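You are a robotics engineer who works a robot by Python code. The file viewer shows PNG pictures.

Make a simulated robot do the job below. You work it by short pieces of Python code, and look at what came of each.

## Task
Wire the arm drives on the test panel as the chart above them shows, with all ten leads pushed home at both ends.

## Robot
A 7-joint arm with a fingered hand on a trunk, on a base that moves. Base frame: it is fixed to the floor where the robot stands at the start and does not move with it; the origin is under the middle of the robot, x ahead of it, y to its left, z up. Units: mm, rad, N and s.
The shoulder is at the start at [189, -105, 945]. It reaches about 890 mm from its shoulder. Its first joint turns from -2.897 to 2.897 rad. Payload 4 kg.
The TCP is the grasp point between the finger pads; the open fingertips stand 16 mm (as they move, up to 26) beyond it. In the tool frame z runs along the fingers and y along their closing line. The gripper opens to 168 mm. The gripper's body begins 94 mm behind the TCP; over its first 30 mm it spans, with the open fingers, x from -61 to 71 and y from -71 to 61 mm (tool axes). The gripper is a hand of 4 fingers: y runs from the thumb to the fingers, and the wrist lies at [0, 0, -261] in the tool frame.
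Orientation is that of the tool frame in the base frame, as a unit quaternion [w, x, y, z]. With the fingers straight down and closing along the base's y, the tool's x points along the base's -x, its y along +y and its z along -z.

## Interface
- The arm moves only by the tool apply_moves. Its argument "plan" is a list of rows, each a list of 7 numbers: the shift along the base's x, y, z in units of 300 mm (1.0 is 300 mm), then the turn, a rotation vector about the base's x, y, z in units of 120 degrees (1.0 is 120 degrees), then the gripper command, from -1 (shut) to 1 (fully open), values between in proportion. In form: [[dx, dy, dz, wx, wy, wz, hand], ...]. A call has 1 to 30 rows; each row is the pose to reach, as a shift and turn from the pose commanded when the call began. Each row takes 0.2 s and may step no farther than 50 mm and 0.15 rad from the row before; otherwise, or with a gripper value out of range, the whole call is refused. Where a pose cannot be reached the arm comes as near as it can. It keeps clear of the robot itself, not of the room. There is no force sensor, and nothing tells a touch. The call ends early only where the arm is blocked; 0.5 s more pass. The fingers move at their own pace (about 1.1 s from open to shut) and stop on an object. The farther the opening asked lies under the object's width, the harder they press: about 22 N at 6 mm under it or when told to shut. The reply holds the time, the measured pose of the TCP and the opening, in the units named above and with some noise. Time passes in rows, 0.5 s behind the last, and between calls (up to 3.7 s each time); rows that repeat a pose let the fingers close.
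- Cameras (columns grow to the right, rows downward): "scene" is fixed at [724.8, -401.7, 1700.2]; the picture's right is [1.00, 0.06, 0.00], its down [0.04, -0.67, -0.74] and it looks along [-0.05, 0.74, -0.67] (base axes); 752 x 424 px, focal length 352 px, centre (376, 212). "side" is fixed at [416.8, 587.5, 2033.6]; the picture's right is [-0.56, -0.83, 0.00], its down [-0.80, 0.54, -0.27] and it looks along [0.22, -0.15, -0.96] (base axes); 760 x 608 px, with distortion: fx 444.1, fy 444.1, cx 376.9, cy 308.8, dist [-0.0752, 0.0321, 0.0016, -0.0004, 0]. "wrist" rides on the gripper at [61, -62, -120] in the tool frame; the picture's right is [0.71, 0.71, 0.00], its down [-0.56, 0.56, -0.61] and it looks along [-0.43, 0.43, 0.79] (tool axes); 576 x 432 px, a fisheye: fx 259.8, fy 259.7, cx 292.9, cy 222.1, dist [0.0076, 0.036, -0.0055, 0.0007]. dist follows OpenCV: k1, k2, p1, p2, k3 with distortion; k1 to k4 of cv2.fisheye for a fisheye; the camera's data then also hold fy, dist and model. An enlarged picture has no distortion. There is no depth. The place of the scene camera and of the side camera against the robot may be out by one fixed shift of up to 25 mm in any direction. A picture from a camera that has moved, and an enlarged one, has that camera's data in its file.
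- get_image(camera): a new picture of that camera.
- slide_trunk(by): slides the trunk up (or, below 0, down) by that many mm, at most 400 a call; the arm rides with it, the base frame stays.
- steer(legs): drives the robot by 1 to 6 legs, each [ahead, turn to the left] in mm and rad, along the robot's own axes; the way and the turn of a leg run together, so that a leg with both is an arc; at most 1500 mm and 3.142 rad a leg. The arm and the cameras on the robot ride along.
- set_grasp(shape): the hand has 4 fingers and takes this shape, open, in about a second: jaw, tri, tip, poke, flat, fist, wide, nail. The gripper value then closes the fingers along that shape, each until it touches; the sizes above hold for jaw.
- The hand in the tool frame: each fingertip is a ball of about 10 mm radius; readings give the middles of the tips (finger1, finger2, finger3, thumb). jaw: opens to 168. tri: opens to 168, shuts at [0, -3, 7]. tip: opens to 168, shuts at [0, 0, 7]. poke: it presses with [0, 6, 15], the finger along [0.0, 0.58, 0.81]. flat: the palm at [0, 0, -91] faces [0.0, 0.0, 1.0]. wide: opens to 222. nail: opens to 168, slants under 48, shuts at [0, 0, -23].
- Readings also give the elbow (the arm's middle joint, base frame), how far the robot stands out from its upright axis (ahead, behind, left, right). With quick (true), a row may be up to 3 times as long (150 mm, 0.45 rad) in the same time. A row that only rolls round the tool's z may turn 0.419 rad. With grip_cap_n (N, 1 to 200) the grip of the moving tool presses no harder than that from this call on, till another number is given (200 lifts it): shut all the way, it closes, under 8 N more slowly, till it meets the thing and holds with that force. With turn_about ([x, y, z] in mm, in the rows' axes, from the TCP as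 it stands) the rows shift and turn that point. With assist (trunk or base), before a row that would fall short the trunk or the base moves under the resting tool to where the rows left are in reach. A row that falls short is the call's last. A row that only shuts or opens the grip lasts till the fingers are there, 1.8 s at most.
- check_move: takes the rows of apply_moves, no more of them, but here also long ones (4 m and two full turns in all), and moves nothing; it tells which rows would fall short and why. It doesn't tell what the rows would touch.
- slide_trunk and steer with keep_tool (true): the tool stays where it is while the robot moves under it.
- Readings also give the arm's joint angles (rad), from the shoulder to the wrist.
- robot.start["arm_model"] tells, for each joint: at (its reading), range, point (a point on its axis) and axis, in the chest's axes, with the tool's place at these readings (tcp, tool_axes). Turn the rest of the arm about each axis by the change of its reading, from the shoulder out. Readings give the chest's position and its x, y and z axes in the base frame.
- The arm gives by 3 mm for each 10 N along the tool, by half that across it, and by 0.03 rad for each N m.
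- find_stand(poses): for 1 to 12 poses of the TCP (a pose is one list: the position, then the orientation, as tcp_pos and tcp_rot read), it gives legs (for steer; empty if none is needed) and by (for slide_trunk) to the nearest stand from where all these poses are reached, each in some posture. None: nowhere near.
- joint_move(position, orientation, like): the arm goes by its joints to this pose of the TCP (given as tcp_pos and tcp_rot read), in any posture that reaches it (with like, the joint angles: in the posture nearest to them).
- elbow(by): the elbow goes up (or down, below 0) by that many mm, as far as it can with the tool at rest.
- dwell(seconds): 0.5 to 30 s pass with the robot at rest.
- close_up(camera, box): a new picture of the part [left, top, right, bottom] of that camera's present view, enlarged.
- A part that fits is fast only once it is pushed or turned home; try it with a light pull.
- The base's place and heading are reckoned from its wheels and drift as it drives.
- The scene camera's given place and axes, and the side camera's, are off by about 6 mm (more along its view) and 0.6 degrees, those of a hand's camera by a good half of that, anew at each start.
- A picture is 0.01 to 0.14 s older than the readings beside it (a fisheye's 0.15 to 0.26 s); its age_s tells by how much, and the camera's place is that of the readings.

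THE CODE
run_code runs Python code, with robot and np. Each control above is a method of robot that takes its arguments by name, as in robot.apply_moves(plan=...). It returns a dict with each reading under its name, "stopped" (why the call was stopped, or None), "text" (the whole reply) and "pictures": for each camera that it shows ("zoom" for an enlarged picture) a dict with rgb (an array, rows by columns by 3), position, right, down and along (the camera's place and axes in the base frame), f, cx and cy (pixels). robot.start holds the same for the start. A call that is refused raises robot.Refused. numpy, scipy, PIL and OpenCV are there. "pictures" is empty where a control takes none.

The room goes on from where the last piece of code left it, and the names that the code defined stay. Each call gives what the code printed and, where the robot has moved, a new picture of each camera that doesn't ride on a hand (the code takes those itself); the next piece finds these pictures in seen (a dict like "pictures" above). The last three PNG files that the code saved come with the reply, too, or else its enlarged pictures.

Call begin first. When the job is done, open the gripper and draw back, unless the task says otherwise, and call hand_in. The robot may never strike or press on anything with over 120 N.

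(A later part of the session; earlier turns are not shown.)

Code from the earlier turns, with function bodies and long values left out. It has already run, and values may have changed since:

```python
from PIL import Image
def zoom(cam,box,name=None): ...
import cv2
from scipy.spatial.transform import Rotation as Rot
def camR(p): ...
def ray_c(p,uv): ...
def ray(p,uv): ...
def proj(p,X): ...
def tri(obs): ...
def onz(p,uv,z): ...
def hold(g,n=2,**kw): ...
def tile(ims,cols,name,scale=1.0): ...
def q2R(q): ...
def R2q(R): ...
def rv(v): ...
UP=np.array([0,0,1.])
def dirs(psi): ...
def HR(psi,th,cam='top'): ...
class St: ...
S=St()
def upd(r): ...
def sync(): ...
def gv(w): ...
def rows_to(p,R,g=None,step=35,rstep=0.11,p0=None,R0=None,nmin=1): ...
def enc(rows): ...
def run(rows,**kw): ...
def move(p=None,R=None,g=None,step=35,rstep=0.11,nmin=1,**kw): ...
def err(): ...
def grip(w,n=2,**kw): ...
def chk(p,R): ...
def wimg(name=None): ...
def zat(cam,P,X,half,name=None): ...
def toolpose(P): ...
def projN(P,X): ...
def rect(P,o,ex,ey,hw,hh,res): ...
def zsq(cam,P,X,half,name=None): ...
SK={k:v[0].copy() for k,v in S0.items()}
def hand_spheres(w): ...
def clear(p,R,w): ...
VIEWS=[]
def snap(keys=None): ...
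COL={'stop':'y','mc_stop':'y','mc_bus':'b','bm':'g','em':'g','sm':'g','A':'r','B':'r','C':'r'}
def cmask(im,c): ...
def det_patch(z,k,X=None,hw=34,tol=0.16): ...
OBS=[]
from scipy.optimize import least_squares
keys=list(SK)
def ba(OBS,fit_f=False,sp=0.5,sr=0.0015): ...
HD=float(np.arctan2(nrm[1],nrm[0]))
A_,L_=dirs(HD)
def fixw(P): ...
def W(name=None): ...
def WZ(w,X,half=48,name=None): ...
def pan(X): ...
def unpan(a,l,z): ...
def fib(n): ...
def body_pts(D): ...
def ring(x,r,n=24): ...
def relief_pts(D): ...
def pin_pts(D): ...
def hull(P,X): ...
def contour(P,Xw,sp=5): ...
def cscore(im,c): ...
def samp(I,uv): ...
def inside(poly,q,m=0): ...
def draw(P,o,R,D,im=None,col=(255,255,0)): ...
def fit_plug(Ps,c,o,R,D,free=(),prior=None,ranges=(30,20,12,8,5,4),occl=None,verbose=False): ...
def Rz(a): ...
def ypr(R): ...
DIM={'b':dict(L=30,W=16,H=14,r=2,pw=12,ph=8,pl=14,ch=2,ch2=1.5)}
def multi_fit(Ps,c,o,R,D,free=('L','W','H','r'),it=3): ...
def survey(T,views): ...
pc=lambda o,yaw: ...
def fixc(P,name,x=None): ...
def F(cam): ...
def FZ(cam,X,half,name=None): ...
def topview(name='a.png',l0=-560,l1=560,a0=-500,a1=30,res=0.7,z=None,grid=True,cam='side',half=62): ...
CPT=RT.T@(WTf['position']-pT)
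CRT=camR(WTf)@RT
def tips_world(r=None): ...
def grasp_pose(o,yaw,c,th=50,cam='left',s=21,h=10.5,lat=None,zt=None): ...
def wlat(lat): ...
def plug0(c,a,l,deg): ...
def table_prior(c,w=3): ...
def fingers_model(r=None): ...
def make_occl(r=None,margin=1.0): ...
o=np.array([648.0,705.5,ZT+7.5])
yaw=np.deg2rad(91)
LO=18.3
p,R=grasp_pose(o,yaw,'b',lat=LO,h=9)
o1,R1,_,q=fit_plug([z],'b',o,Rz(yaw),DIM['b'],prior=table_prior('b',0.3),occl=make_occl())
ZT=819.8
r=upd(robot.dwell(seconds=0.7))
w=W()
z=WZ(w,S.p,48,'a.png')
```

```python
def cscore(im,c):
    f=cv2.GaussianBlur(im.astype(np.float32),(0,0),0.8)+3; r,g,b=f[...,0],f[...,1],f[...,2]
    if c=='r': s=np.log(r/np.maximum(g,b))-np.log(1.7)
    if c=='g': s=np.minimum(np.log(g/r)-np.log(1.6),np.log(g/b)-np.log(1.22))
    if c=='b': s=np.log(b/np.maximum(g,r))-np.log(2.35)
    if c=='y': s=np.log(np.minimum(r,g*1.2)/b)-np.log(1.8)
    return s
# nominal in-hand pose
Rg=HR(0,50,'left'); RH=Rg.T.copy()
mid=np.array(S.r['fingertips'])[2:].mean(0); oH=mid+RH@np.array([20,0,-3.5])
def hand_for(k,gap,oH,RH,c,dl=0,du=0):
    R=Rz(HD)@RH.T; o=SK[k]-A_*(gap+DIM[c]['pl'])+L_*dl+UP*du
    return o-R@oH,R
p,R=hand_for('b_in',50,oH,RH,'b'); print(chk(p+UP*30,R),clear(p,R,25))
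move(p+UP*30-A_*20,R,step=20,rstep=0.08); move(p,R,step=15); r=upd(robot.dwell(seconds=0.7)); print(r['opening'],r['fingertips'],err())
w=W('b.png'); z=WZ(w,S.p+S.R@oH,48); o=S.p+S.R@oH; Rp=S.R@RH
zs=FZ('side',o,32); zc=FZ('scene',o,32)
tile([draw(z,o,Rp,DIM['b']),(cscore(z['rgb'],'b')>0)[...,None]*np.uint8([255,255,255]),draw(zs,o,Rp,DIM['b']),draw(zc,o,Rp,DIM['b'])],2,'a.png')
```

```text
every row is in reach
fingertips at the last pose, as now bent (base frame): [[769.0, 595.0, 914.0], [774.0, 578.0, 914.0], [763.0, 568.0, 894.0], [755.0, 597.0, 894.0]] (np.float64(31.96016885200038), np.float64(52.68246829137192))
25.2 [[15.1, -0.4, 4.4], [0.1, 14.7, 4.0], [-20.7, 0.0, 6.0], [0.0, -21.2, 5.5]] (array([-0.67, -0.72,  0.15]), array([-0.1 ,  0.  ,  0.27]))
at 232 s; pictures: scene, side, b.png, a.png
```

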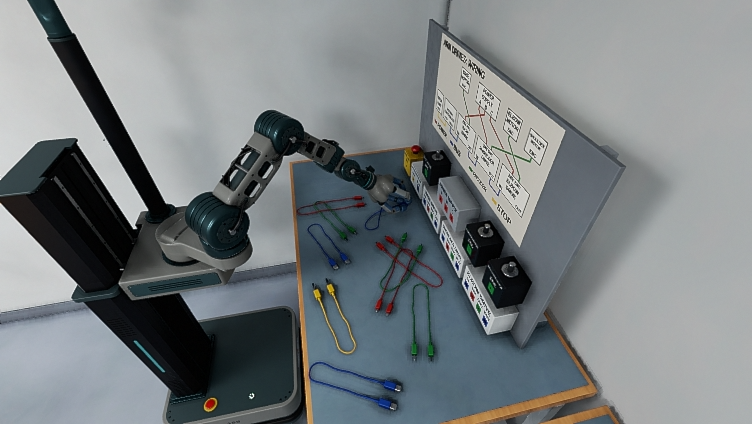

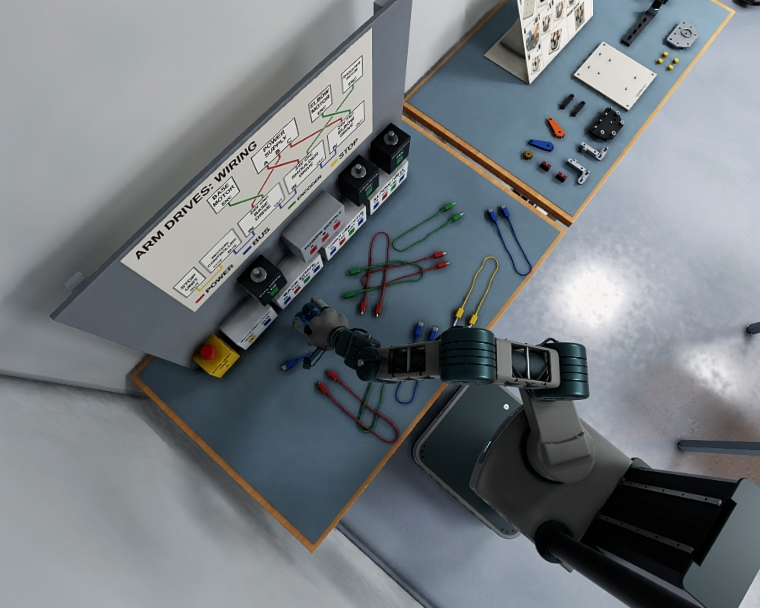

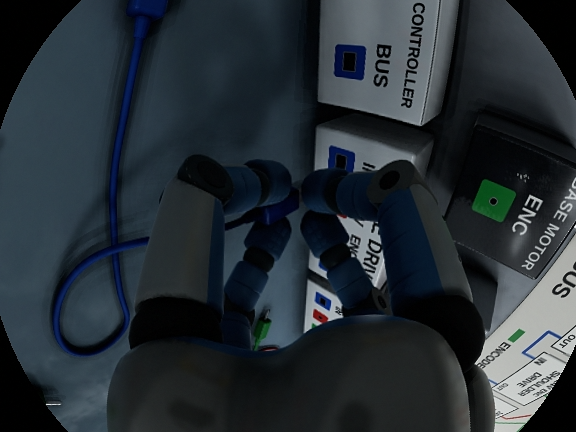

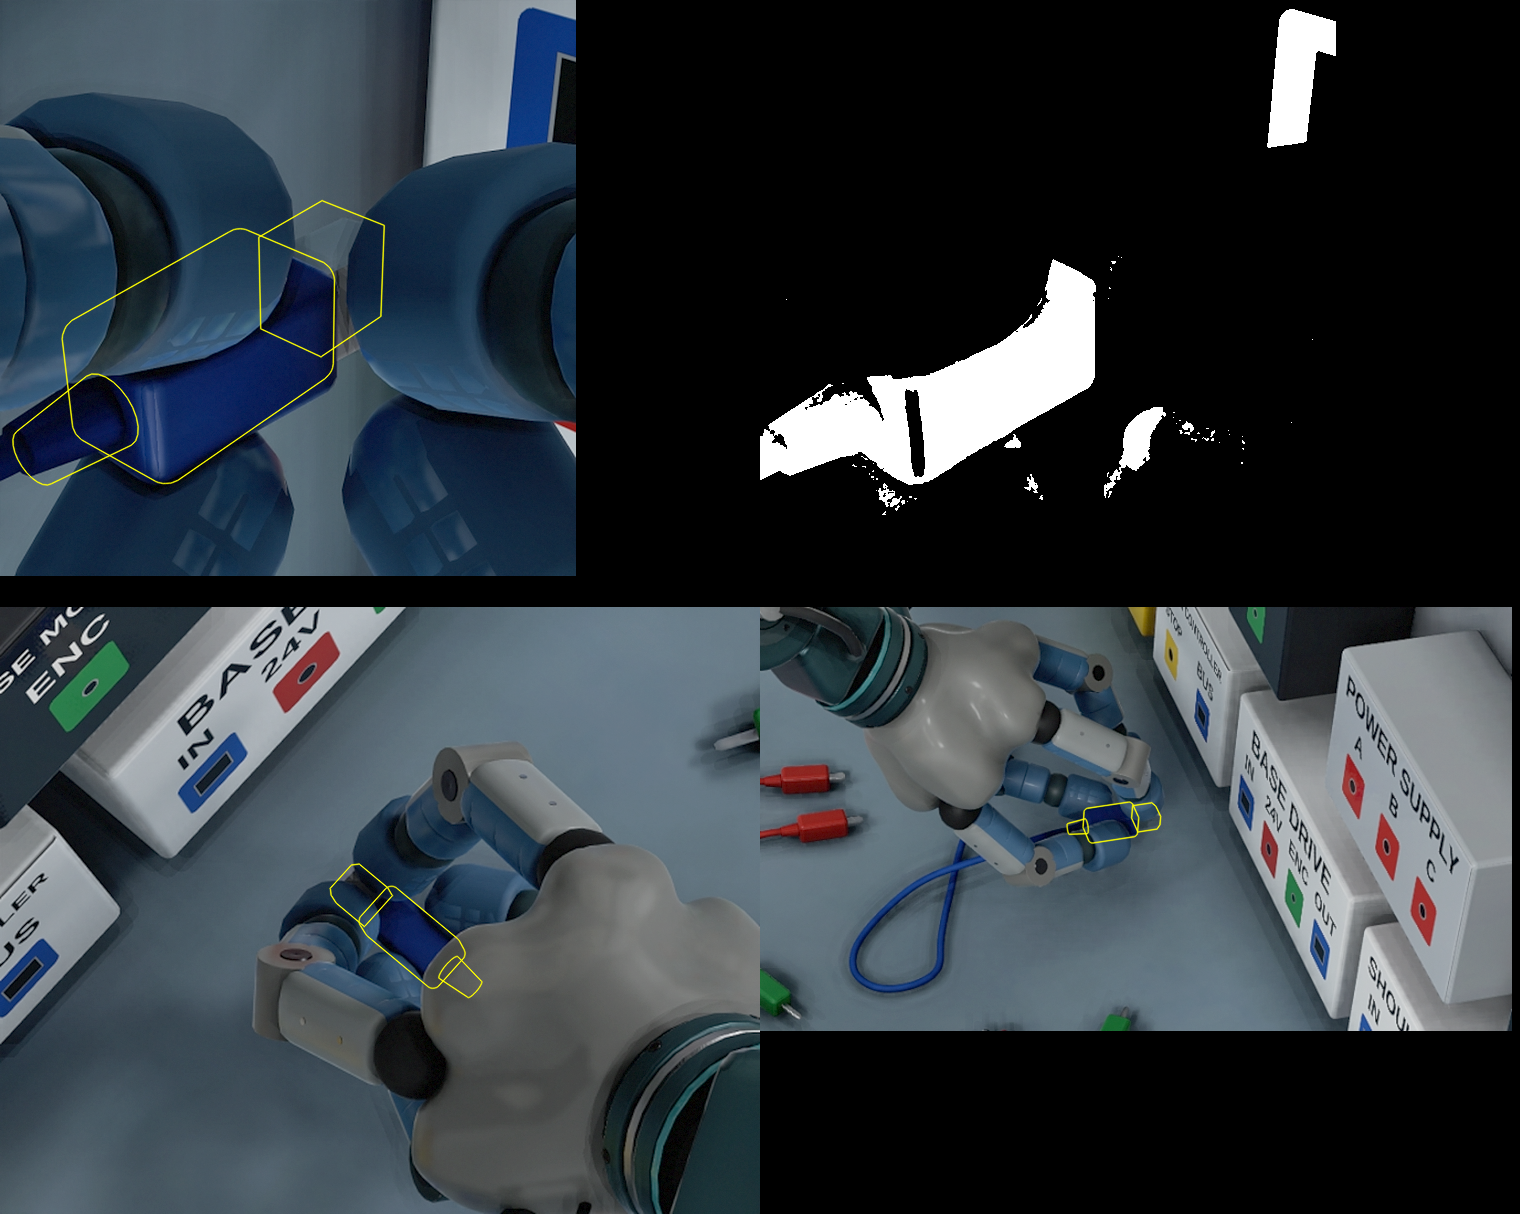

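```python
def fit2(Ps,c,o,R,D,prior=None,ranges=(24,16,10,6,4,3),occl=None,dbg=None):
    Sc=[cscore(P['rgb'],c) for P in Ps]; BP=body_pts(D); RP=relief_pts(D); PP=pin_pts(D)
    for rg in ranges:
        C=[]
        for P,I in zip(Ps,Sc):
            _,hb=hull(P,o+BP@R.T); _,hr=hull(P,o+RP@R.T); _,hp=hull(P,o+PP@R.T)
            for part,M in(('b',BP),('r',RP)):
                i0,i1,t,q,n=contour(P,o+M@R.T,4); X=(1-t)[:,None]*M[i0]+t[:,None]*M[i1]
                if part=='b':
                    ok=~inside(hr,q,4)
                    if (P['position']-o)@R[:,0]>0: ok&=~inside(hp,q,3)
                else: ok=~inside(hb,q,5)&(np.abs(M[i0,0]-M[i1,0])>5)&(t>0.1)&(t<0.9)
                H,Wd=I.shape; ok&=(q[:,0]>3)&(q[:,0]<Wd-3)&(q[:,1]>3)&(q[:,1]<H-3)
                if occl is not None: ok&=~occl(P,q,o+X@R.T)
                ss=np.arange(-rg,rg+.01,0.5); v=samp(I,q[:,None]+ss[None,:,None]*n[:,None]); tgt=np.zeros(len(q))
                for a in np.nonzero(ok)[0]:
                    cr=np.nonzero((v[a,:-1]>0)&(v[a,1:]<=0))[0]
                    if len(cr)==0: ok[a]=False; continue
                    b=cr[np.argmin(np.abs(ss[cr]))]; tgt[a]=ss[b]+0.5*v[a,b]/(v[a,b]-v[a,b+1])
                if ok.any(): C.append((P,X[ok],(q+tgt[:,None]*n)[ok],n[ok],1.0 if part=='b' else 0.5))
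        def res(x):
            oo,RR=o+x[:3],rv(x[3:6])@R; sc=max(rg/4,1.0); E=[]
            for P,X,q,n,wt in C:
                e=np.sum((projN(P,oo+X@RR.T)-q)*n,1); E.append(wt*np.sign(e)*sc*np.sqrt(np.log1p((e/sc)**2))/2.5)
            return np.r_[np.concatenate(E) if E else [],prior(oo,RR) if prior else [],x[:3]*0.02,x[3:6]*0.5]
        s=least_squares(res,np.zeros(6),x_scale=[1,1,1,.05,.05,.05],max_nfev=20)
        n_=sum(len(c_[1]) for c_ in C); rms=2.5*np.sqrt(np.mean(s.fun[:n_]**2)) if n_ else 99
        o,R=o+s.x[:3],rv(s.x[3:6])@R
    cov=np.linalg.inv(s.jac.T@s.jac); sd=np.sqrt(np.diag(cov))
    S.fitpts=C
    return o,R,dict(n=n_,rms=round(float(rms),2),sd=np.r_[sd[:3],np.rad2deg(sd[3:])].round(2).tolist())
def draw2(P,o,R,D):
    im=draw(P,o,R,D)
    for Q,X,q,n,wt in S.fitpts:
        if Q is P:
            for a in q: cv2.circle(im,(int(a[0]),int(a[1])),1,(255,0,255),-1)
    return im
def pinchers(): return {'left':[2,3],'right':[0,1]}[S.cam]
S.cam='left'
def hand_prior(P,c,Rnom):
    p,R=P['tool']; f=np.array(S.r['fingertips'])[pinchers()]; f=f.copy()
    for j,i in enumerate(pinchers()): f[j,1-(i%2)]=0
    mid=p+R@f.mean(0)
    def pr(oo,RR):
        m=RR.T@(mid-oo); e=Rot.from_matrix((R@Rnom).T@RR).as_rotvec()
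        return np.r_[m[1]/0.3,(m[2]-3.5)/1.5,(m[0]+20.5)/3,e[0]/0.04,e[1]/0.15,e[2]/0.07]
    return pr,mid
pr,mid=hand_prior(z,'b',RH)
o1,R1,q=fit2([z],'b',o,Rp,DIM['b'],prior=pr,occl=make_occl(margin=0.7)); print(pan(o1),pan(o),ypr(Rz(-HD)@R1),q,R1.T@(mid-o1))
tile([draw2(z,o1,R1,DIM['b']),draw(zs,o1,R1,DIM['b'])],2,'a.png',1.3)
```

```text
[-66.06 185.4  862.35] [-63.86 184.54 860.04] [-1.97  3.07 -1.9 ] {'n': 105, 'rms': 0.57, 'sd': [0.36, 0.21, 0.24, 1.25, 0.72, 0.59]} [-16.57   0.13   2.41]
at 232 s; pictures: a.png
```

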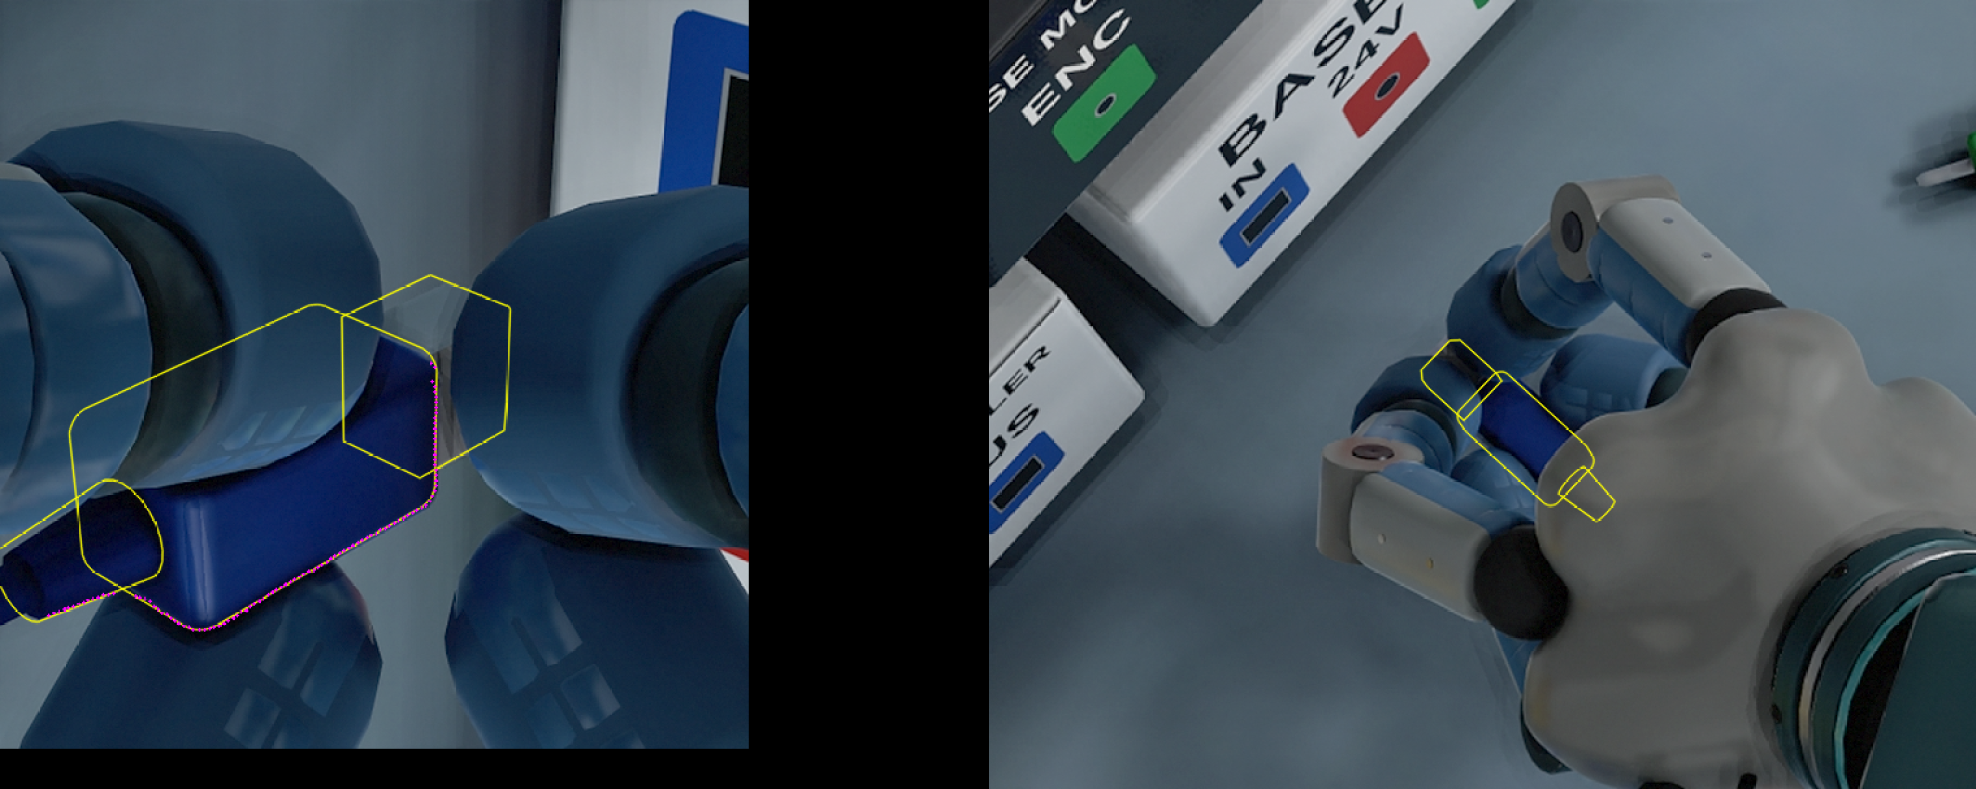

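```python
DIM['b'].update(ph=8.0)
def make_occl(r=None,margin=0.0):
    caps=fingers_model(r)
    def occl(P,q,X):
        p,R=P['tool']; c=P['position']; out=np.zeros(len(q),bool); v=X-c; dist=np.linalg.norm(v,axis=1); v=v/dist[:,None]
        for a,b,rad in caps:
            u=(b-a)/np.linalg.norm(b-a); a2=a+u*1.5 if rad<12 else a
            for t in np.linspace(0,1,20):
                s_=p+R@(a2+(b-a2)*t)-c; al=v@s_; d=np.linalg.norm(s_-al[:,None]*v,axis=1)
                out|=(d<rad+margin)&(al<dist+2)
        return out
    return occl
def occl_img(P,oc,depth=175):
    H,Wd=P['rgb'].shape[:2]; ys,xs=np.mgrid[0:H:3,0:Wd:3]; d=np.stack([(xs-P['cx'])/P['f'],(ys-P['cy'])/P['f'],np.ones_like(xs)],-1).reshape(-1,3)@camR(P)
    d/=np.linalg.norm(d,axis=1)[:,None]; m=oc(P,np.zeros((len(d),2)),P['position']+d*depth).reshape(xs.shape)
    return cv2.resize(m.astype(np.uint8),(Wd,H),interpolation=cv2.INTER_NEAREST)
oc=make_occl(margin=-0.3)
o1,R1,q=fit2([z],'b',o,Rp,DIM['b'],prior=pr,occl=oc); print(pan(o1),ypr(Rz(-HD)@R1),q,R1.T@(mid-o1))
im=draw2(z,o1,R1,DIM['b']); m=occl_img(z,oc); cs_,_=cv2.findContours(m,cv2.RETR_LIST,cv2.CHAIN_APPROX_NONE); cv2.drawContours(im,cs_,-1,(0,255,0),1)
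o2,R2,q=fit2([z],'b',o,Rp,DIM['b'],prior=None,occl=oc); print(pan(o2),ypr(Rz(-HD)@R2),q,R2.T@(mid-o2))
e=(np.clip((z['rgb']/110.)**0.7,0,1)*255).astype(np.uint8)
tile([im,draw(z,o2,R2,DIM['b'],im=e.copy())],2,'a.png',1.5)
```

```text
[-66.07 185.4  862.35] [-1.96  3.08 -1.99] {'n': 107, 'rms': 0.56, 'sd': [0.36, 0.21, 0.24, 1.09, 0.7, 0.59]} [-16.57   0.13   2.41]
[-62.3  182.31 859.76] [ 0.33  6.53 -0.84] {'n': 76, 'rms': 0.41, 'sd': [1.55, 0.81, 1.11, 2.1, 1.61, 1.83]} [-19.8    3.9    6.45]
at 232 s; pictures: a.png
```

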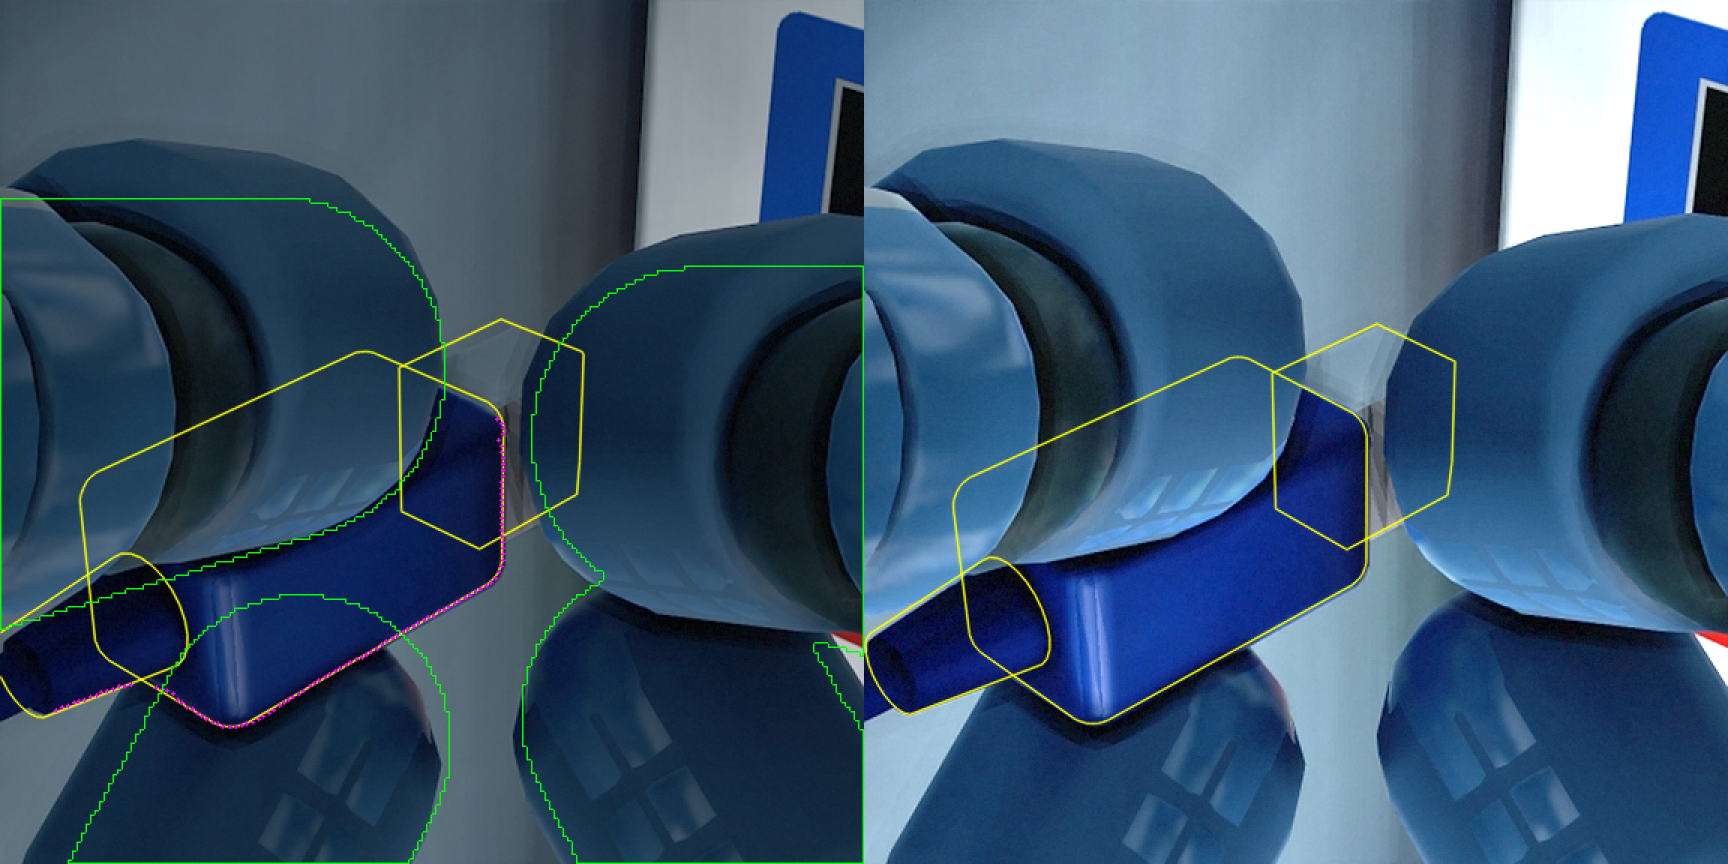

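```python
for c_ in 'rgby': print(c_,np.sqrt(np.median([b[5] for b in OBS if COL[b[1]]==c_ and b[1]!='stop'])+3.4))
def patch_edge(h=12.0,n=16):
    t=np.linspace(-h+3,h-3,n); P=[];N=[]
    for nx,ny in[(1,0),(-1,0),(0,1),(0,-1)]:
        P.append(np.c_[nx*h+t*abs(ny),ny*h+t*abs(nx)]); N.append(np.tile([nx,ny],(n,1)))
    return np.concatenate(P),np.concatenate(N)
PE,PN=patch_edge()
def pscore(im,c):
    f=cv2.GaussianBlur(im.astype(np.float32),(0,0),0.8); r,g,b=f[...,0],f[...,1],f[...,2]
    return {'r':r-(g+b)/2,'g':g-(r+b)/2,'b':b-(r+g)/2,'y':(r+g)/2-b}[c]
def panel_fix(w,oc=None,maxn=5,extra=None):
    cand=[]
    for k,X in SK.items():
        if k=='stop': continue
        c=camR(w)@(X-w['position']); d=np.linalg.norm(c)
        if c[2]/d<0.62 or d>300: continue
        uv=proj(w,X)
        if uv[1]>318 or uv[1]<15: continue
        Xe=X+PE[:,:1]*L_+PE[:,1:]*UP; ok=np.ones(len(Xe),bool)
        if oc: ok&=~oc(w,Xe,Xe)
        if ok.sum()>=14: cand.append((d/np.sqrt(ok.mean()),k,ok))
    cand.sort(key=lambda t:t[0]); data=[]
    for _,k,ok in cand[:maxn]:
        z=WZ(w,SK[k],48); data.append((k,z,ok,pscore(z['rgb'],COL[k]),cscore(z['rgb'],COL[k]) if COL[k]!='b' else cscore(z['rgb'],'b')+0.2))
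    x=np.zeros(6); piv=w['tool'][0]
    def tr(X,x): return piv+(X-piv)@rv(x[3:]).T+x[:3]
    for rg in (3.0,1.5,0.7):
        C=[]
        for k,z,ok,I,Cs in data:
            Xe=SK[k]+PE[:,:1]*L_+PE[:,1:]*UP; Ne=PN[:,:1]*L_+PN[:,1:]*UP; ss=np.arange(-rg-0.6,rg+0.61,0.05)
            uv=projN(z,tr(Xe[:,None]+ss[None,:,None]*Ne[:,None],x)); v=samp(I,uv); cs=samp(Cs,uv)
            g=v[:,:-12]-v[:,12:]; g=np.where((cs[:,:-12]>0)&(cs[:,12:]<0),g,0); j=g.argmax(1); good=ok.copy(); q=np.zeros((len(Xe),2))
            for a in range(len(Xe)):
                if g[a,j[a]]<12 or uv[a].min()<2 or uv[a].max()>573: good[a]=False; continue
                seg=v[a,j[a]:j[a]+13]; m=(seg[0]+seg[-1])/2; b=np.nonzero((seg[:-1]>=m)&(seg[1:]<m))[0][0]; f=(seg[b]-m)/(seg[b]-seg[b+1]); q[a]=uv[a,j[a]+b]*(1-f)+uv[a,j[a]+b+1]*f
            Te=np.cross(Ne,A_); t=projN(z,Xe+Te)-projN(z,Xe); t/=np.linalg.norm(t,axis=1)[:,None]; n=np.c_[t[:,1],-t[:,0]]
            if good.any(): C.append((k,z,Xe[good],q[good],n[good]))
        def res(x):
            E=[]; sc=max(1.0,rg*2)
            for k,z,Xe,q,n in C:
                e=np.sum((projN(z,tr(Xe,x))-q)*n,1); E.append(np.sign(e)*sc*np.sqrt(np.log1p((e/sc)**2))/4)
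            return np.r_[np.concatenate(E) if E else [],x[:3]/0.9,x[3:]/0.001]
        s=least_squares(res,x,x_scale=[1,1,1,.002,.002,.002]); x=s.x
    sd=np.sqrt(np.diag(np.linalg.inv(s.jac.T@s.jac)))[:3]
    return x,{k:len(Xe) for k,z,Xe,q,n in C},sd,(4*s.fun[:-6].std() if C else 0),tr
oH=S.R.T@(o1-S.p); RH1=S.R.T@R1
pt,Rt=z['tool']; oH=Rt.T@(o1-pt); RH1=Rt.T@R1
x,info,sd,rms,tr=panel_fix(w,make_occl(margin=2.5)); print(x[:3],x[3:]*1000,info,sd,rms)
p,R=hand_for('b_in',6,oH,RH1,'b'); print(clear(p,R,10))
move(p-A_*20,R,step=15); move(p,R,step=7); r=upd(robot.dwell(seconds=0.7)); print(r['opening'],r['fingertips'],err())
def measure(k,c,oH,RHc,Rnom,panel=True,show=None):
    w=W(); pt,Rt=w['tool']; o=pt+Rt@oH; z=WZ(w,o-10*(Rt@RHc)[:,0],48)
    pr,mid=hand_prior(z,c,Rnom); pt,Rt=z['tool']
    o1,R1,q=fit2([z],c,pt+Rt@oH,Rt@RHc,DIM[c],prior=pr,occl=make_occl(margin=0.3))
    out=dict(oH=Rt.T@(o1-pt),RH=Rt.T@R1,q=q,m=R1.T@(mid-o1),z=z,w=w,o=o1,R=R1)
    tip=o1+R1[:,0]*DIM[c]['pl']; sk=SK[k]; txt=''
    if panel:
        x,info,sd,rms,tr=panel_fix(w,make_occl(margin=2.5)); sk=tr(sk,x); txt=f' panel {x[:3]} {info} sd {sd} rms {rms:.2f}'
    d=tip-sk; out['d']=np.array([d@A_,d@L_,d[2]]); out['ypr']=ypr(Rz(-HD)@R1); out['sk']=sk
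    print('tip-socket',out['d'],'ypr',out['ypr'],'pinch',out['m'],q['n'],q['rms'],txt)
    out['im']=draw2(z,o1,R1,DIM[c]); return out
M=measure('b_in','b',oH,RH1,RH)
zs=FZ('side',M['o'],32); zc=FZ('scene',M['o'],32)
tile([M['im'],M['w']['rgb'],draw(zs,M['o'],M['R'],DIM['b']),draw(zc,M['o'],M['R'],DIM['b'])],2,'a.png')
```

```text
r 24.13234344194529
g 24.293337564031827
b 24.150983416830044
y 24.123484408351956
[-0.69 -0.56 -0.42] [-0.21  0.04  0.  ] {'bm': 64, 'mc_bus': 64, 'b_in': 41} [0.18 0.1  0.12] 0.23401103894407457
(np.float64(34.35491888833815), np.float64(6.883574574476452))
23.4 [[14.9, -0.7, 5.3], [-0.3, 15.3, 5.1], [-21.4, -0.3, 5.8], [0.0, -21.2, 5.5]] (array([-0.41, -0.08, -0.45]), array([-0.06, -0.28,  0.28]))
tip-socket [-3.71  2.26 -0.56] ypr [2.12 1.21 1.59] pinch [-17.46   0.03   3.05] 107 0.51  panel [-0.14 -0.14 -0.1 ] {'mc_bus': 64, 'bm': 47, 'b_enc': 64, 'b_out': 64, 'b_in': 4} sd [0.09 0.07 0.08] rms 0.44
at 234 s; pictures: scene, side, a.png
```

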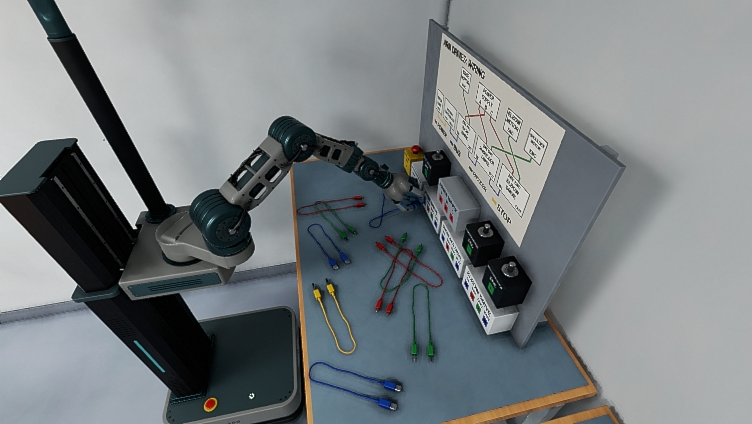

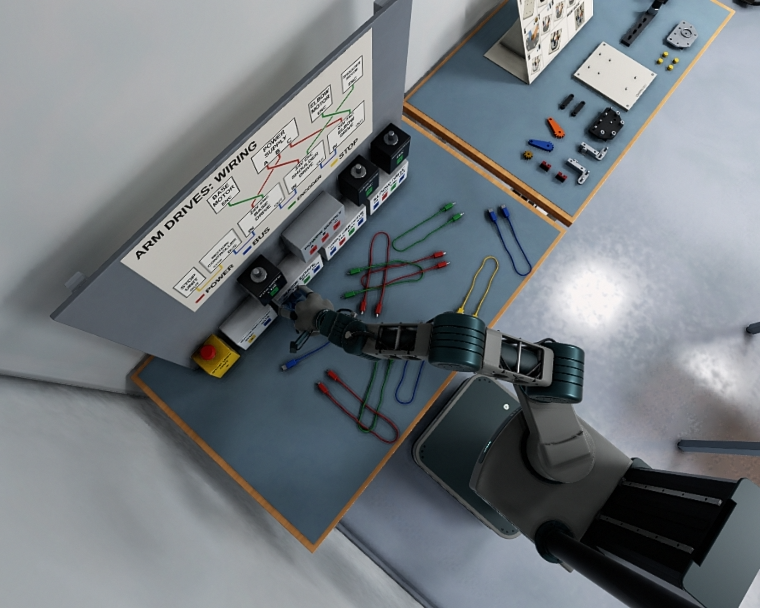

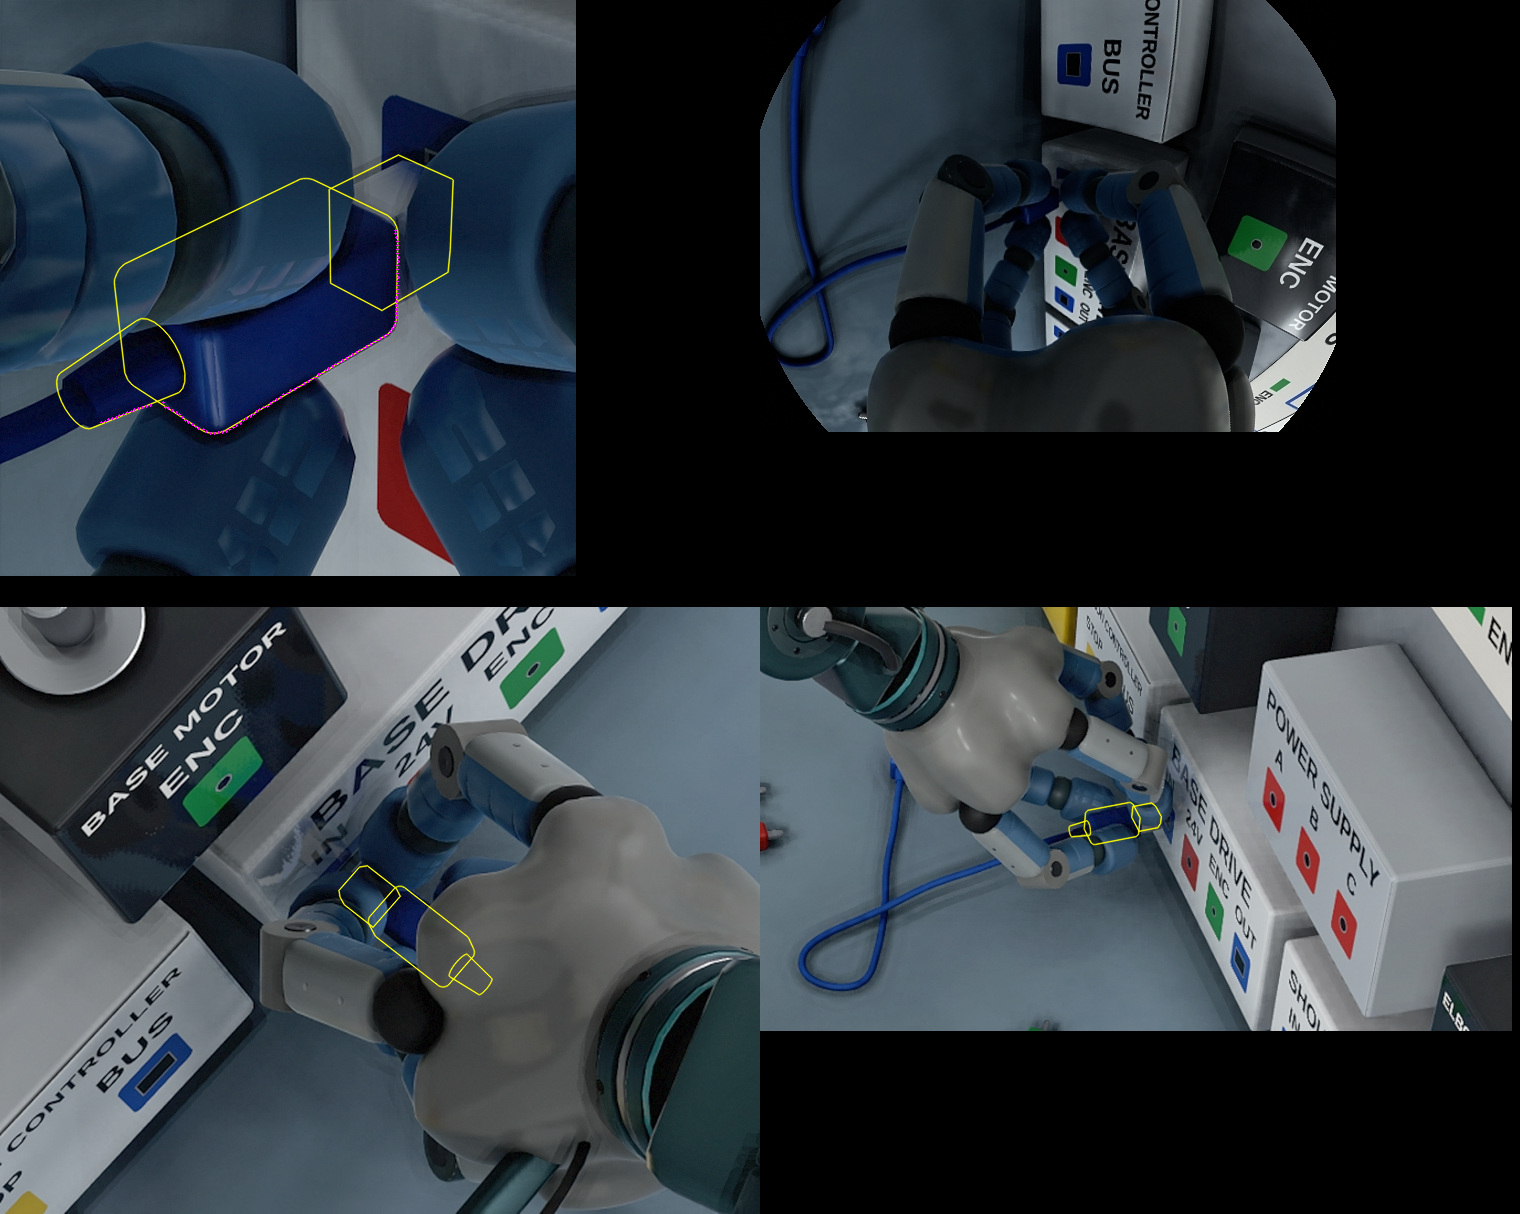

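```python
DIM['b'].update(H=14.5,ph=8.2)
oH,RHc=M['oH'],M['RH']
move(S.cp-A_*60,step=15)
def put_down(c,oH,RHc,o_xy,yaw):
    R=Rz(yaw)@RHc.T; o=np.r_[o_xy[:2],ZT+DIM[c]['H']/2+0.5]; p=o-R@oH
    f=np.array(S.r['fingertips'])[pinchers()]; low=(p+f@R.T)[:,2].min()-(ZT+10.3)
    if low<0: p=p-UP*low
    move(p+UP*25,R,step=15,rstep=0.08); move(p,R,step=6)
    lo=DIM[c]['W']/2+13; e=S.cR@Rg.T@np.array([np.cos(np.deg2rad(50)),0,np.sin(np.deg2rad(50))])
    run([(S.cp+UP*k,S.cR,gv(wlat(lo))) for k in(1,2.5,4,4)])
    move(S.cp+UP*30,step=10); return o
o=put_down('b',oH,RHc,unpan(-110,185,0),HD); yaw=HD
def look_pose(o,yaw,th,cam='left'):
    R=HR(yaw,th,cam); a,l=dirs(yaw); sg=1 if cam=='left' else -1; t=np.deg2rad(th); e=np.cos(t)*a+np.sin(t)*UP
    return o-12*a-R[:,2]*70+sg*l*15+e*12+UP*12,R
def locate(c,o,yaw,th=50,cam='left',wd=76):
    p,R=look_pose(o,yaw,th,cam); move(p,R,g=gv(wd),step=25); upd(robot.dwell(seconds=0.6))
    w=W(); z=WZ(w,o-12*dirs(yaw)[0])
    o1,R1,q=fit2([z],c,o,Rz(yaw),DIM[c],prior=table_prior(c,1.0),occl=make_occl(margin=2),ranges=(60,40,24,16,10,6,4,3))
    print('located',pan(o1),'moved',o1-o,ypr(Rz(-HD)@R1),q['n'],q['rms'])
    return o1,np.arctan2(R1[1,0],R1[0,0]),draw2(z,o1,R1,DIM[c]),w
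print(clear(*look_pose(o,yaw,50),76))
o,yaw,im,w=locate('b',o,yaw)
tile([im,w['rgb']],2,'a.png')
```

```text
(np.float64(33.437742147534095), np.float64(130.7304136719991))
located [-107.53  183.79  825.25] moved [ 2.71 -0.48 -2.3 ] [-11.63  -0.04  -0.04] 118 0.47
at 242 s; pictures: scene, side, a.png
```

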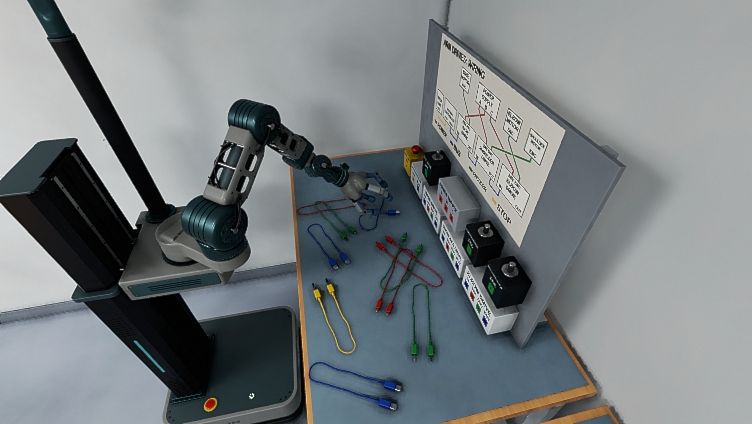

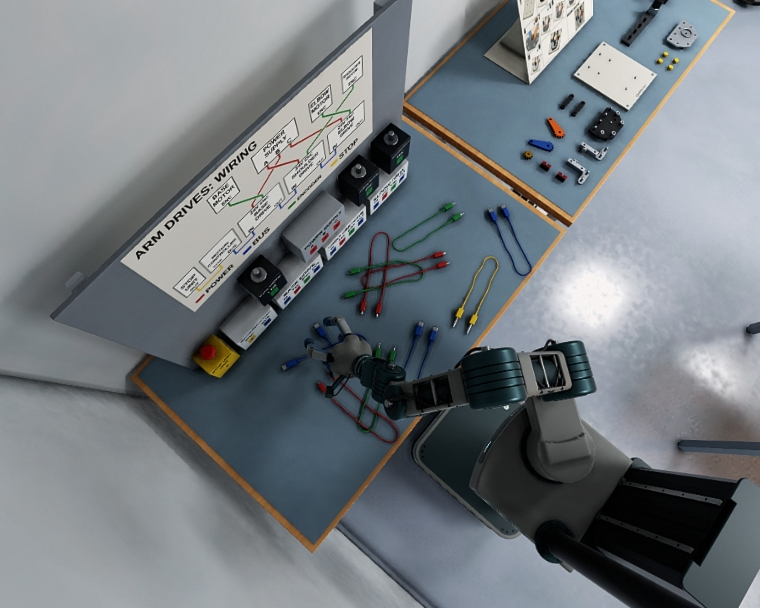

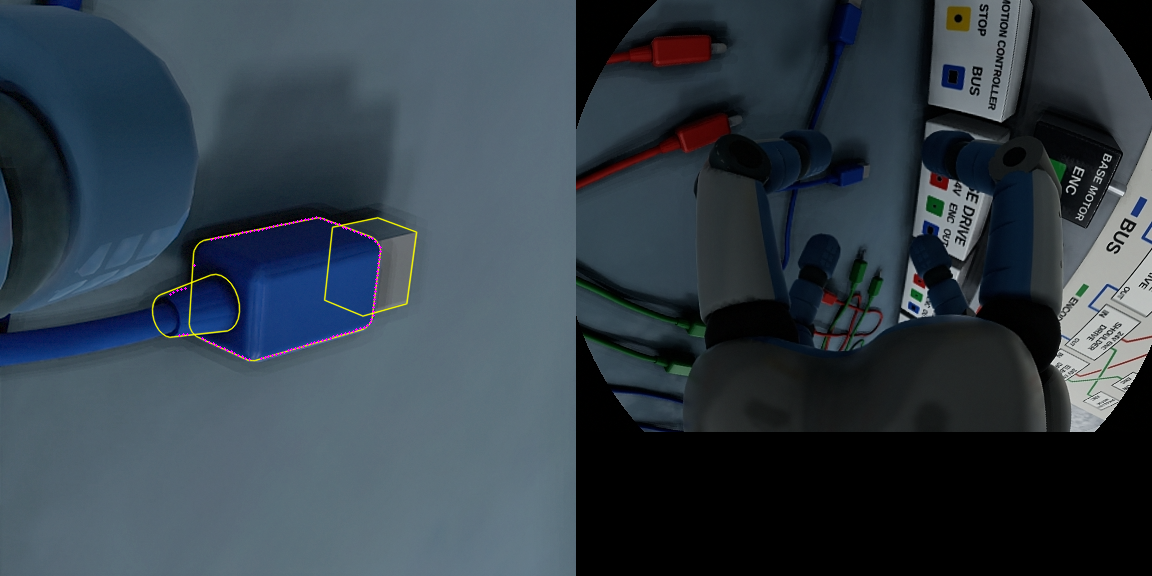

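```python
move(S.cp+UP*90-A_*40,g=gv(130))
def view_pose(X,psi,th,cam,dist):
    R=HR(psi,th,cam); return X-R@(CPT+CRT[2]*dist),R
plan=[('B',50,75,'left',260),('B',60,60,'left',270),('B',-20,80,'left',260),('B',0,85,'left',250),('s_in',0,85,30,280),('B',-20,80,90,260),('B',-20,85,135,260),
 ('B',0,20,'rear',300),('B',0,5,'rear',330),('s_in',30,15,'rear',300),('s_in',-30,15,'rear',300),('B',-55,70,'right',260),('C',-65,60,'right',270),('B',15,80,'right',260),('b_out',-50,50,'right',290)]
n0=len(VIEWS)
for k,dps,th,cam,d in plan:
    p,R=view_pose(SK[k],HD+np.deg2rad(dps),th,cam,d); cl=clear(p,R,130)
    mid_ok=min(min(clear(a,b,130)) for a,b,_ in rows_to(p,R,nmin=6))
    t=chk(p,R).split('\n')[0]
    if 'every row' not in t or min(cl)<30 or mid_ok<25: print('skip',k,dps,th,cam,t[:60],cl,mid_ok); continue
    move(p,R); robot.dwell(seconds=0.5); w,out=snap(); print(k,dps,th,cam,err()[0],len(out),S.q)
for vi,(w,out) in enumerate(VIEWS):
    if vi<n0: continue
    for k,z in out:
        d,im=det_patch(z,k,hw=24)
        if d: OBS.append((vi,k,z,d[0],d[1],d[2]))
print(len(OBS))
for ff in (True,False):
    dt,dr,df,X,V,e=ba(OBS,ff,sp=0.6,sr=0.001)
    print(dt,np.rad2deg(dr),df,'rms mrad',e.std(),np.abs(e).max(),'V',V[:,:3].std(0),V[:,3:].std(0)*1000, pan(X.mean(0))-pan(np.mean([SK[k] for k in keys],0)))
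print(np.c_[V[:,:3],V[:,3:]*1000][n0:])
```

```text
B 50 75 left [2.56 1.82 1.13] 8 [ 1.18 -0.81  1.01  1.34 -1.16 -0.02  0.06]
B 60 60 left [-0.61  0.6   0.79] 5 [ 0.99 -0.58  0.96  1.05 -1.24  0.43  0.3 ]
skip B -20 80 left every row is in reach (np.float64(113.98970316593909), np.float64(9.306935700349776)) 9.306935700349776
B 0 85 left [-0.97  1.83  1.06] 8 [ 0.98 -1.6   0.94  1.8   0.94 -0.81  1.63]
s_in 0 85 30 [ 0.72  0.86 -0.7 ] 11 [ 1.32 -1.84  1.11  1.61  0.82 -0.87  2.57]
skip B -20 80 90 every row is in reach (np.float64(113.98970316593909), np.float64(9.306935700349776)) 9.306935700349811
skip B -20 85 135 every row is in reach (np.float64(31.64374215115697), np.float64(22.250600305386584)) 22.250600305386584
B 0 20 rear [0.42 0.49 2.4 ] 3 [ 0.88 -1.11  0.51  1.26  0.13  1.03 -0.7 ]
B 0 5 rear [0.01 0.61 0.66] 0 [ 0.26 -0.33  0.56  0.93  0.26  1.56 -1.  ]
skip s_in 30 15 rear every row is in reach (np.float64(96.62728899082367), np.float64(28.13647657003807)) 28.13647657003807
skip s_in -30 15 rear every row is in reach (np.float64(96.62728899082367), np.float64(23.282413461966563)) 23.28241346196667
skip B -55 70 right would fall short: row 2, 3, 4 (row 2: joint 5, 6 at its end  (np.float64(120.29709063923076), np.float64(39.26267395247808)) 39.26267395247819
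skip C -65 60 right would fall short: row 2, 3 (row 2: joint 4, 5, 6 at its end  (np.float64(140.77695822533997), np.float64(35.31759175073316)) 35.31759175073316
skip B 15 80 right every row is in reach (np.float64(104.58503167687923), np.float64(23.185359585088236)) 23.185359585088207
b_out -50 50 right [ 2.6  -0.24  0.57] 9 [-0.36 -0.13  0.67  1.89  0.87  0.21 -1.38]
158
[-4.08 -0.89  0.79] [-0.07  0.07 -0.07] 0.003754355397815457 rms mrad 0.41909734014470673 3.3871340824704332 V [0.43 0.66 0.58] [0.39 0.32 0.56] [-0.3   0.03  0.15]
[-4.09 -0.97 -0.02] [-0.06  0.07 -0.06] 1.2924226033243394e-07 rms mrad 0.4383752251106858 3.858751350342471 V [0.43 0.66 0.58] [0.38 0.31 0.55] [-0.24  0.05  0.13]
[[ 0.42  0.02 -0.9   0.17  0.01  0.11]
 [ 0.38  0.01  0.52  0.15 -0.2  -0.18]
 [ 0.23  0.3   0.25 -0.18  0.01 -0.12]
 [-0.13 -0.74 -0.29  0.52 -0.38 -0.91]
 [-0.19 -0.   -0.28 -0.14 -0.02  0.02]
 [ 0.   -0.   -0.   -0.    0.   -0.  ]
 [-0.07 -0.38 -0.23 -0.13 -0.02  0.36]]
at 270 s; pictures: scene, side, 611_zoom.png, 612_zoom.png, 613_zoom.png
```

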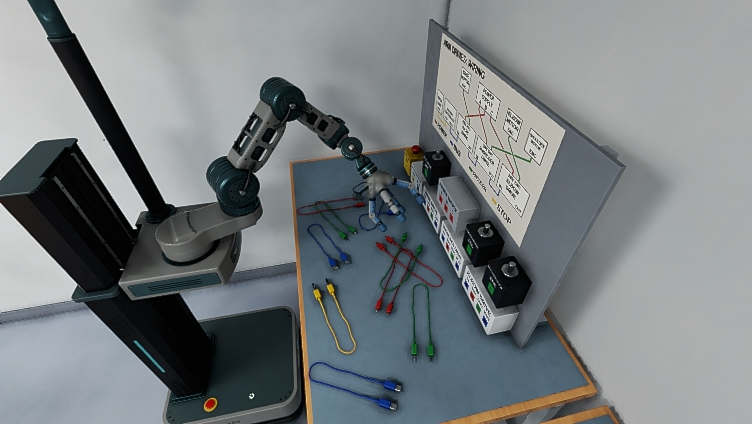

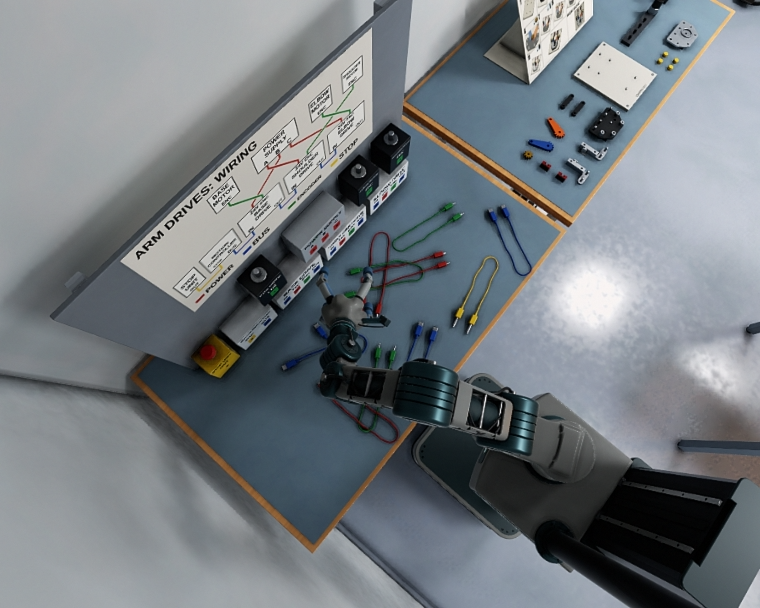

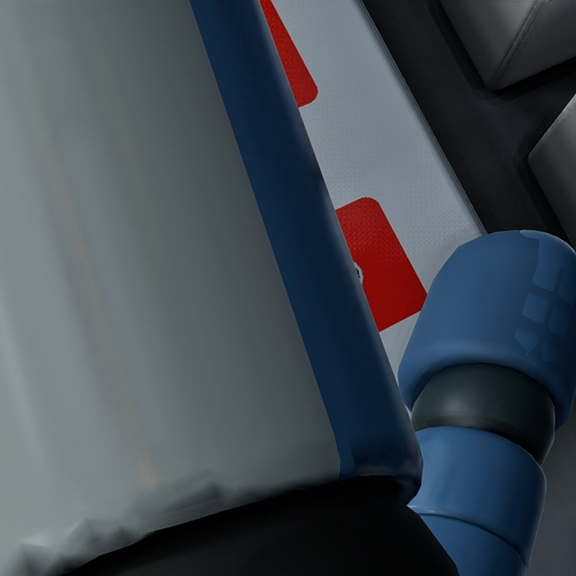

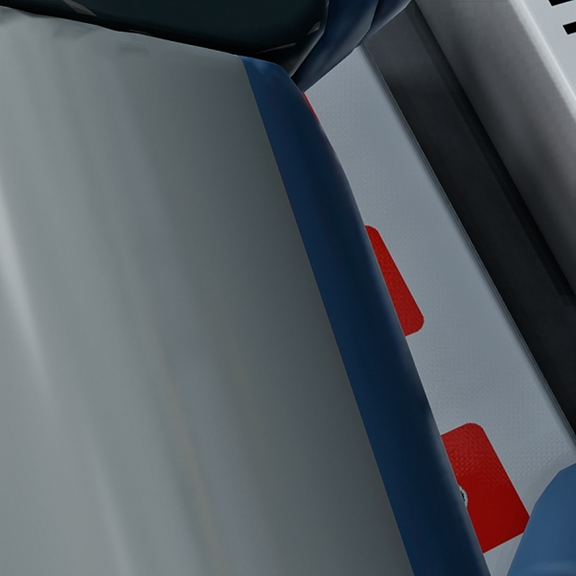

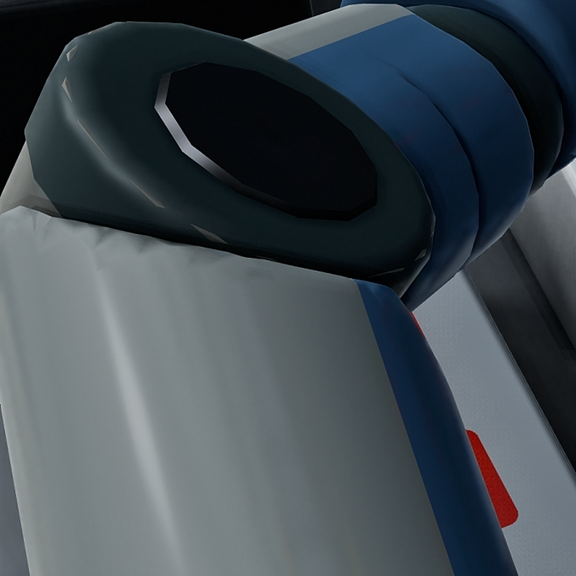

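```python
def table_prior(c,w=4):
    return lambda oo,RR: np.r_[(oo[2]-ZT-DIM[c]['H']/2)*w,RR[2,0]*200,RR[2,1]*200]
ZT=819.5
def locate(c,o,yaw,th=50,cam='left',wd=80,go=True):
    if go:
        p,R=look_pose(o,yaw,th,cam); move(p,R,g=gv(wd),step=25)
    upd(robot.dwell(seconds=0.6))
    w=W(); z=WZ(w,o-12*dirs(yaw)[0])
    o1,R1,q=fit2([z],c,o,Rz(yaw),DIM[c],prior=table_prior(c),occl=make_occl(margin=2),ranges=(60,40,24,16,10,6,4,3) if go else (24,16,10,6,4,3))
    print('located',pan(o1),'moved',o1-o,ypr(Rz(-HD)@R1),q['n'],q['rms'])
    return o1,np.arctan2(R1[1,0],R1[0,0]),draw2(z,o1,R1,DIM[c]),w
move(unpan(-200,150,960),HR(HD,40,'rear'),g=gv(80)); move(unpan(-200,150,930),HR(HD,50,'left'))
o,yaw,im0,w=locate('b',o,yaw)
TH=60; S.th=TH; S.cam='left'
LO=17.5+3
p,R=grasp_pose(o,yaw,'b',th=TH,lat=LO,h=14,s=25)
move(p+UP*35,R,g=gv(wlat(LO))); grip(wlat(LO),3); move(p,R,step=8)
o,yaw,im1,w=locate('b',o,yaw,go=False); print((tips_world()-o)@Rz(yaw),err())
tile([im0,im1,w['rgb'],FZ('scene',o,32)['rgb']],2,'a.png')
```

```text
located [-107.74  184.04  826.57] moved [-0.27  0.19  1.32] [-12.18  -0.03  -0.05] 123 0.89
located [-106.71  183.61  826.85] moved [ 1.11 -0.13  0.28] [-9.59  0.09  0.04] 86 0.57
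[[ -3.75  22.31  40.96]
 [ -6.42 -17.35  40.17]
 [-26.63 -16.65   5.71]
 [-23.47  23.41   5.74]] (array([-0.04,  1.83, -1.05]), array([-0.06,  0.26, -0.05]))
at 281 s; pictures: scene, side, a.png
```

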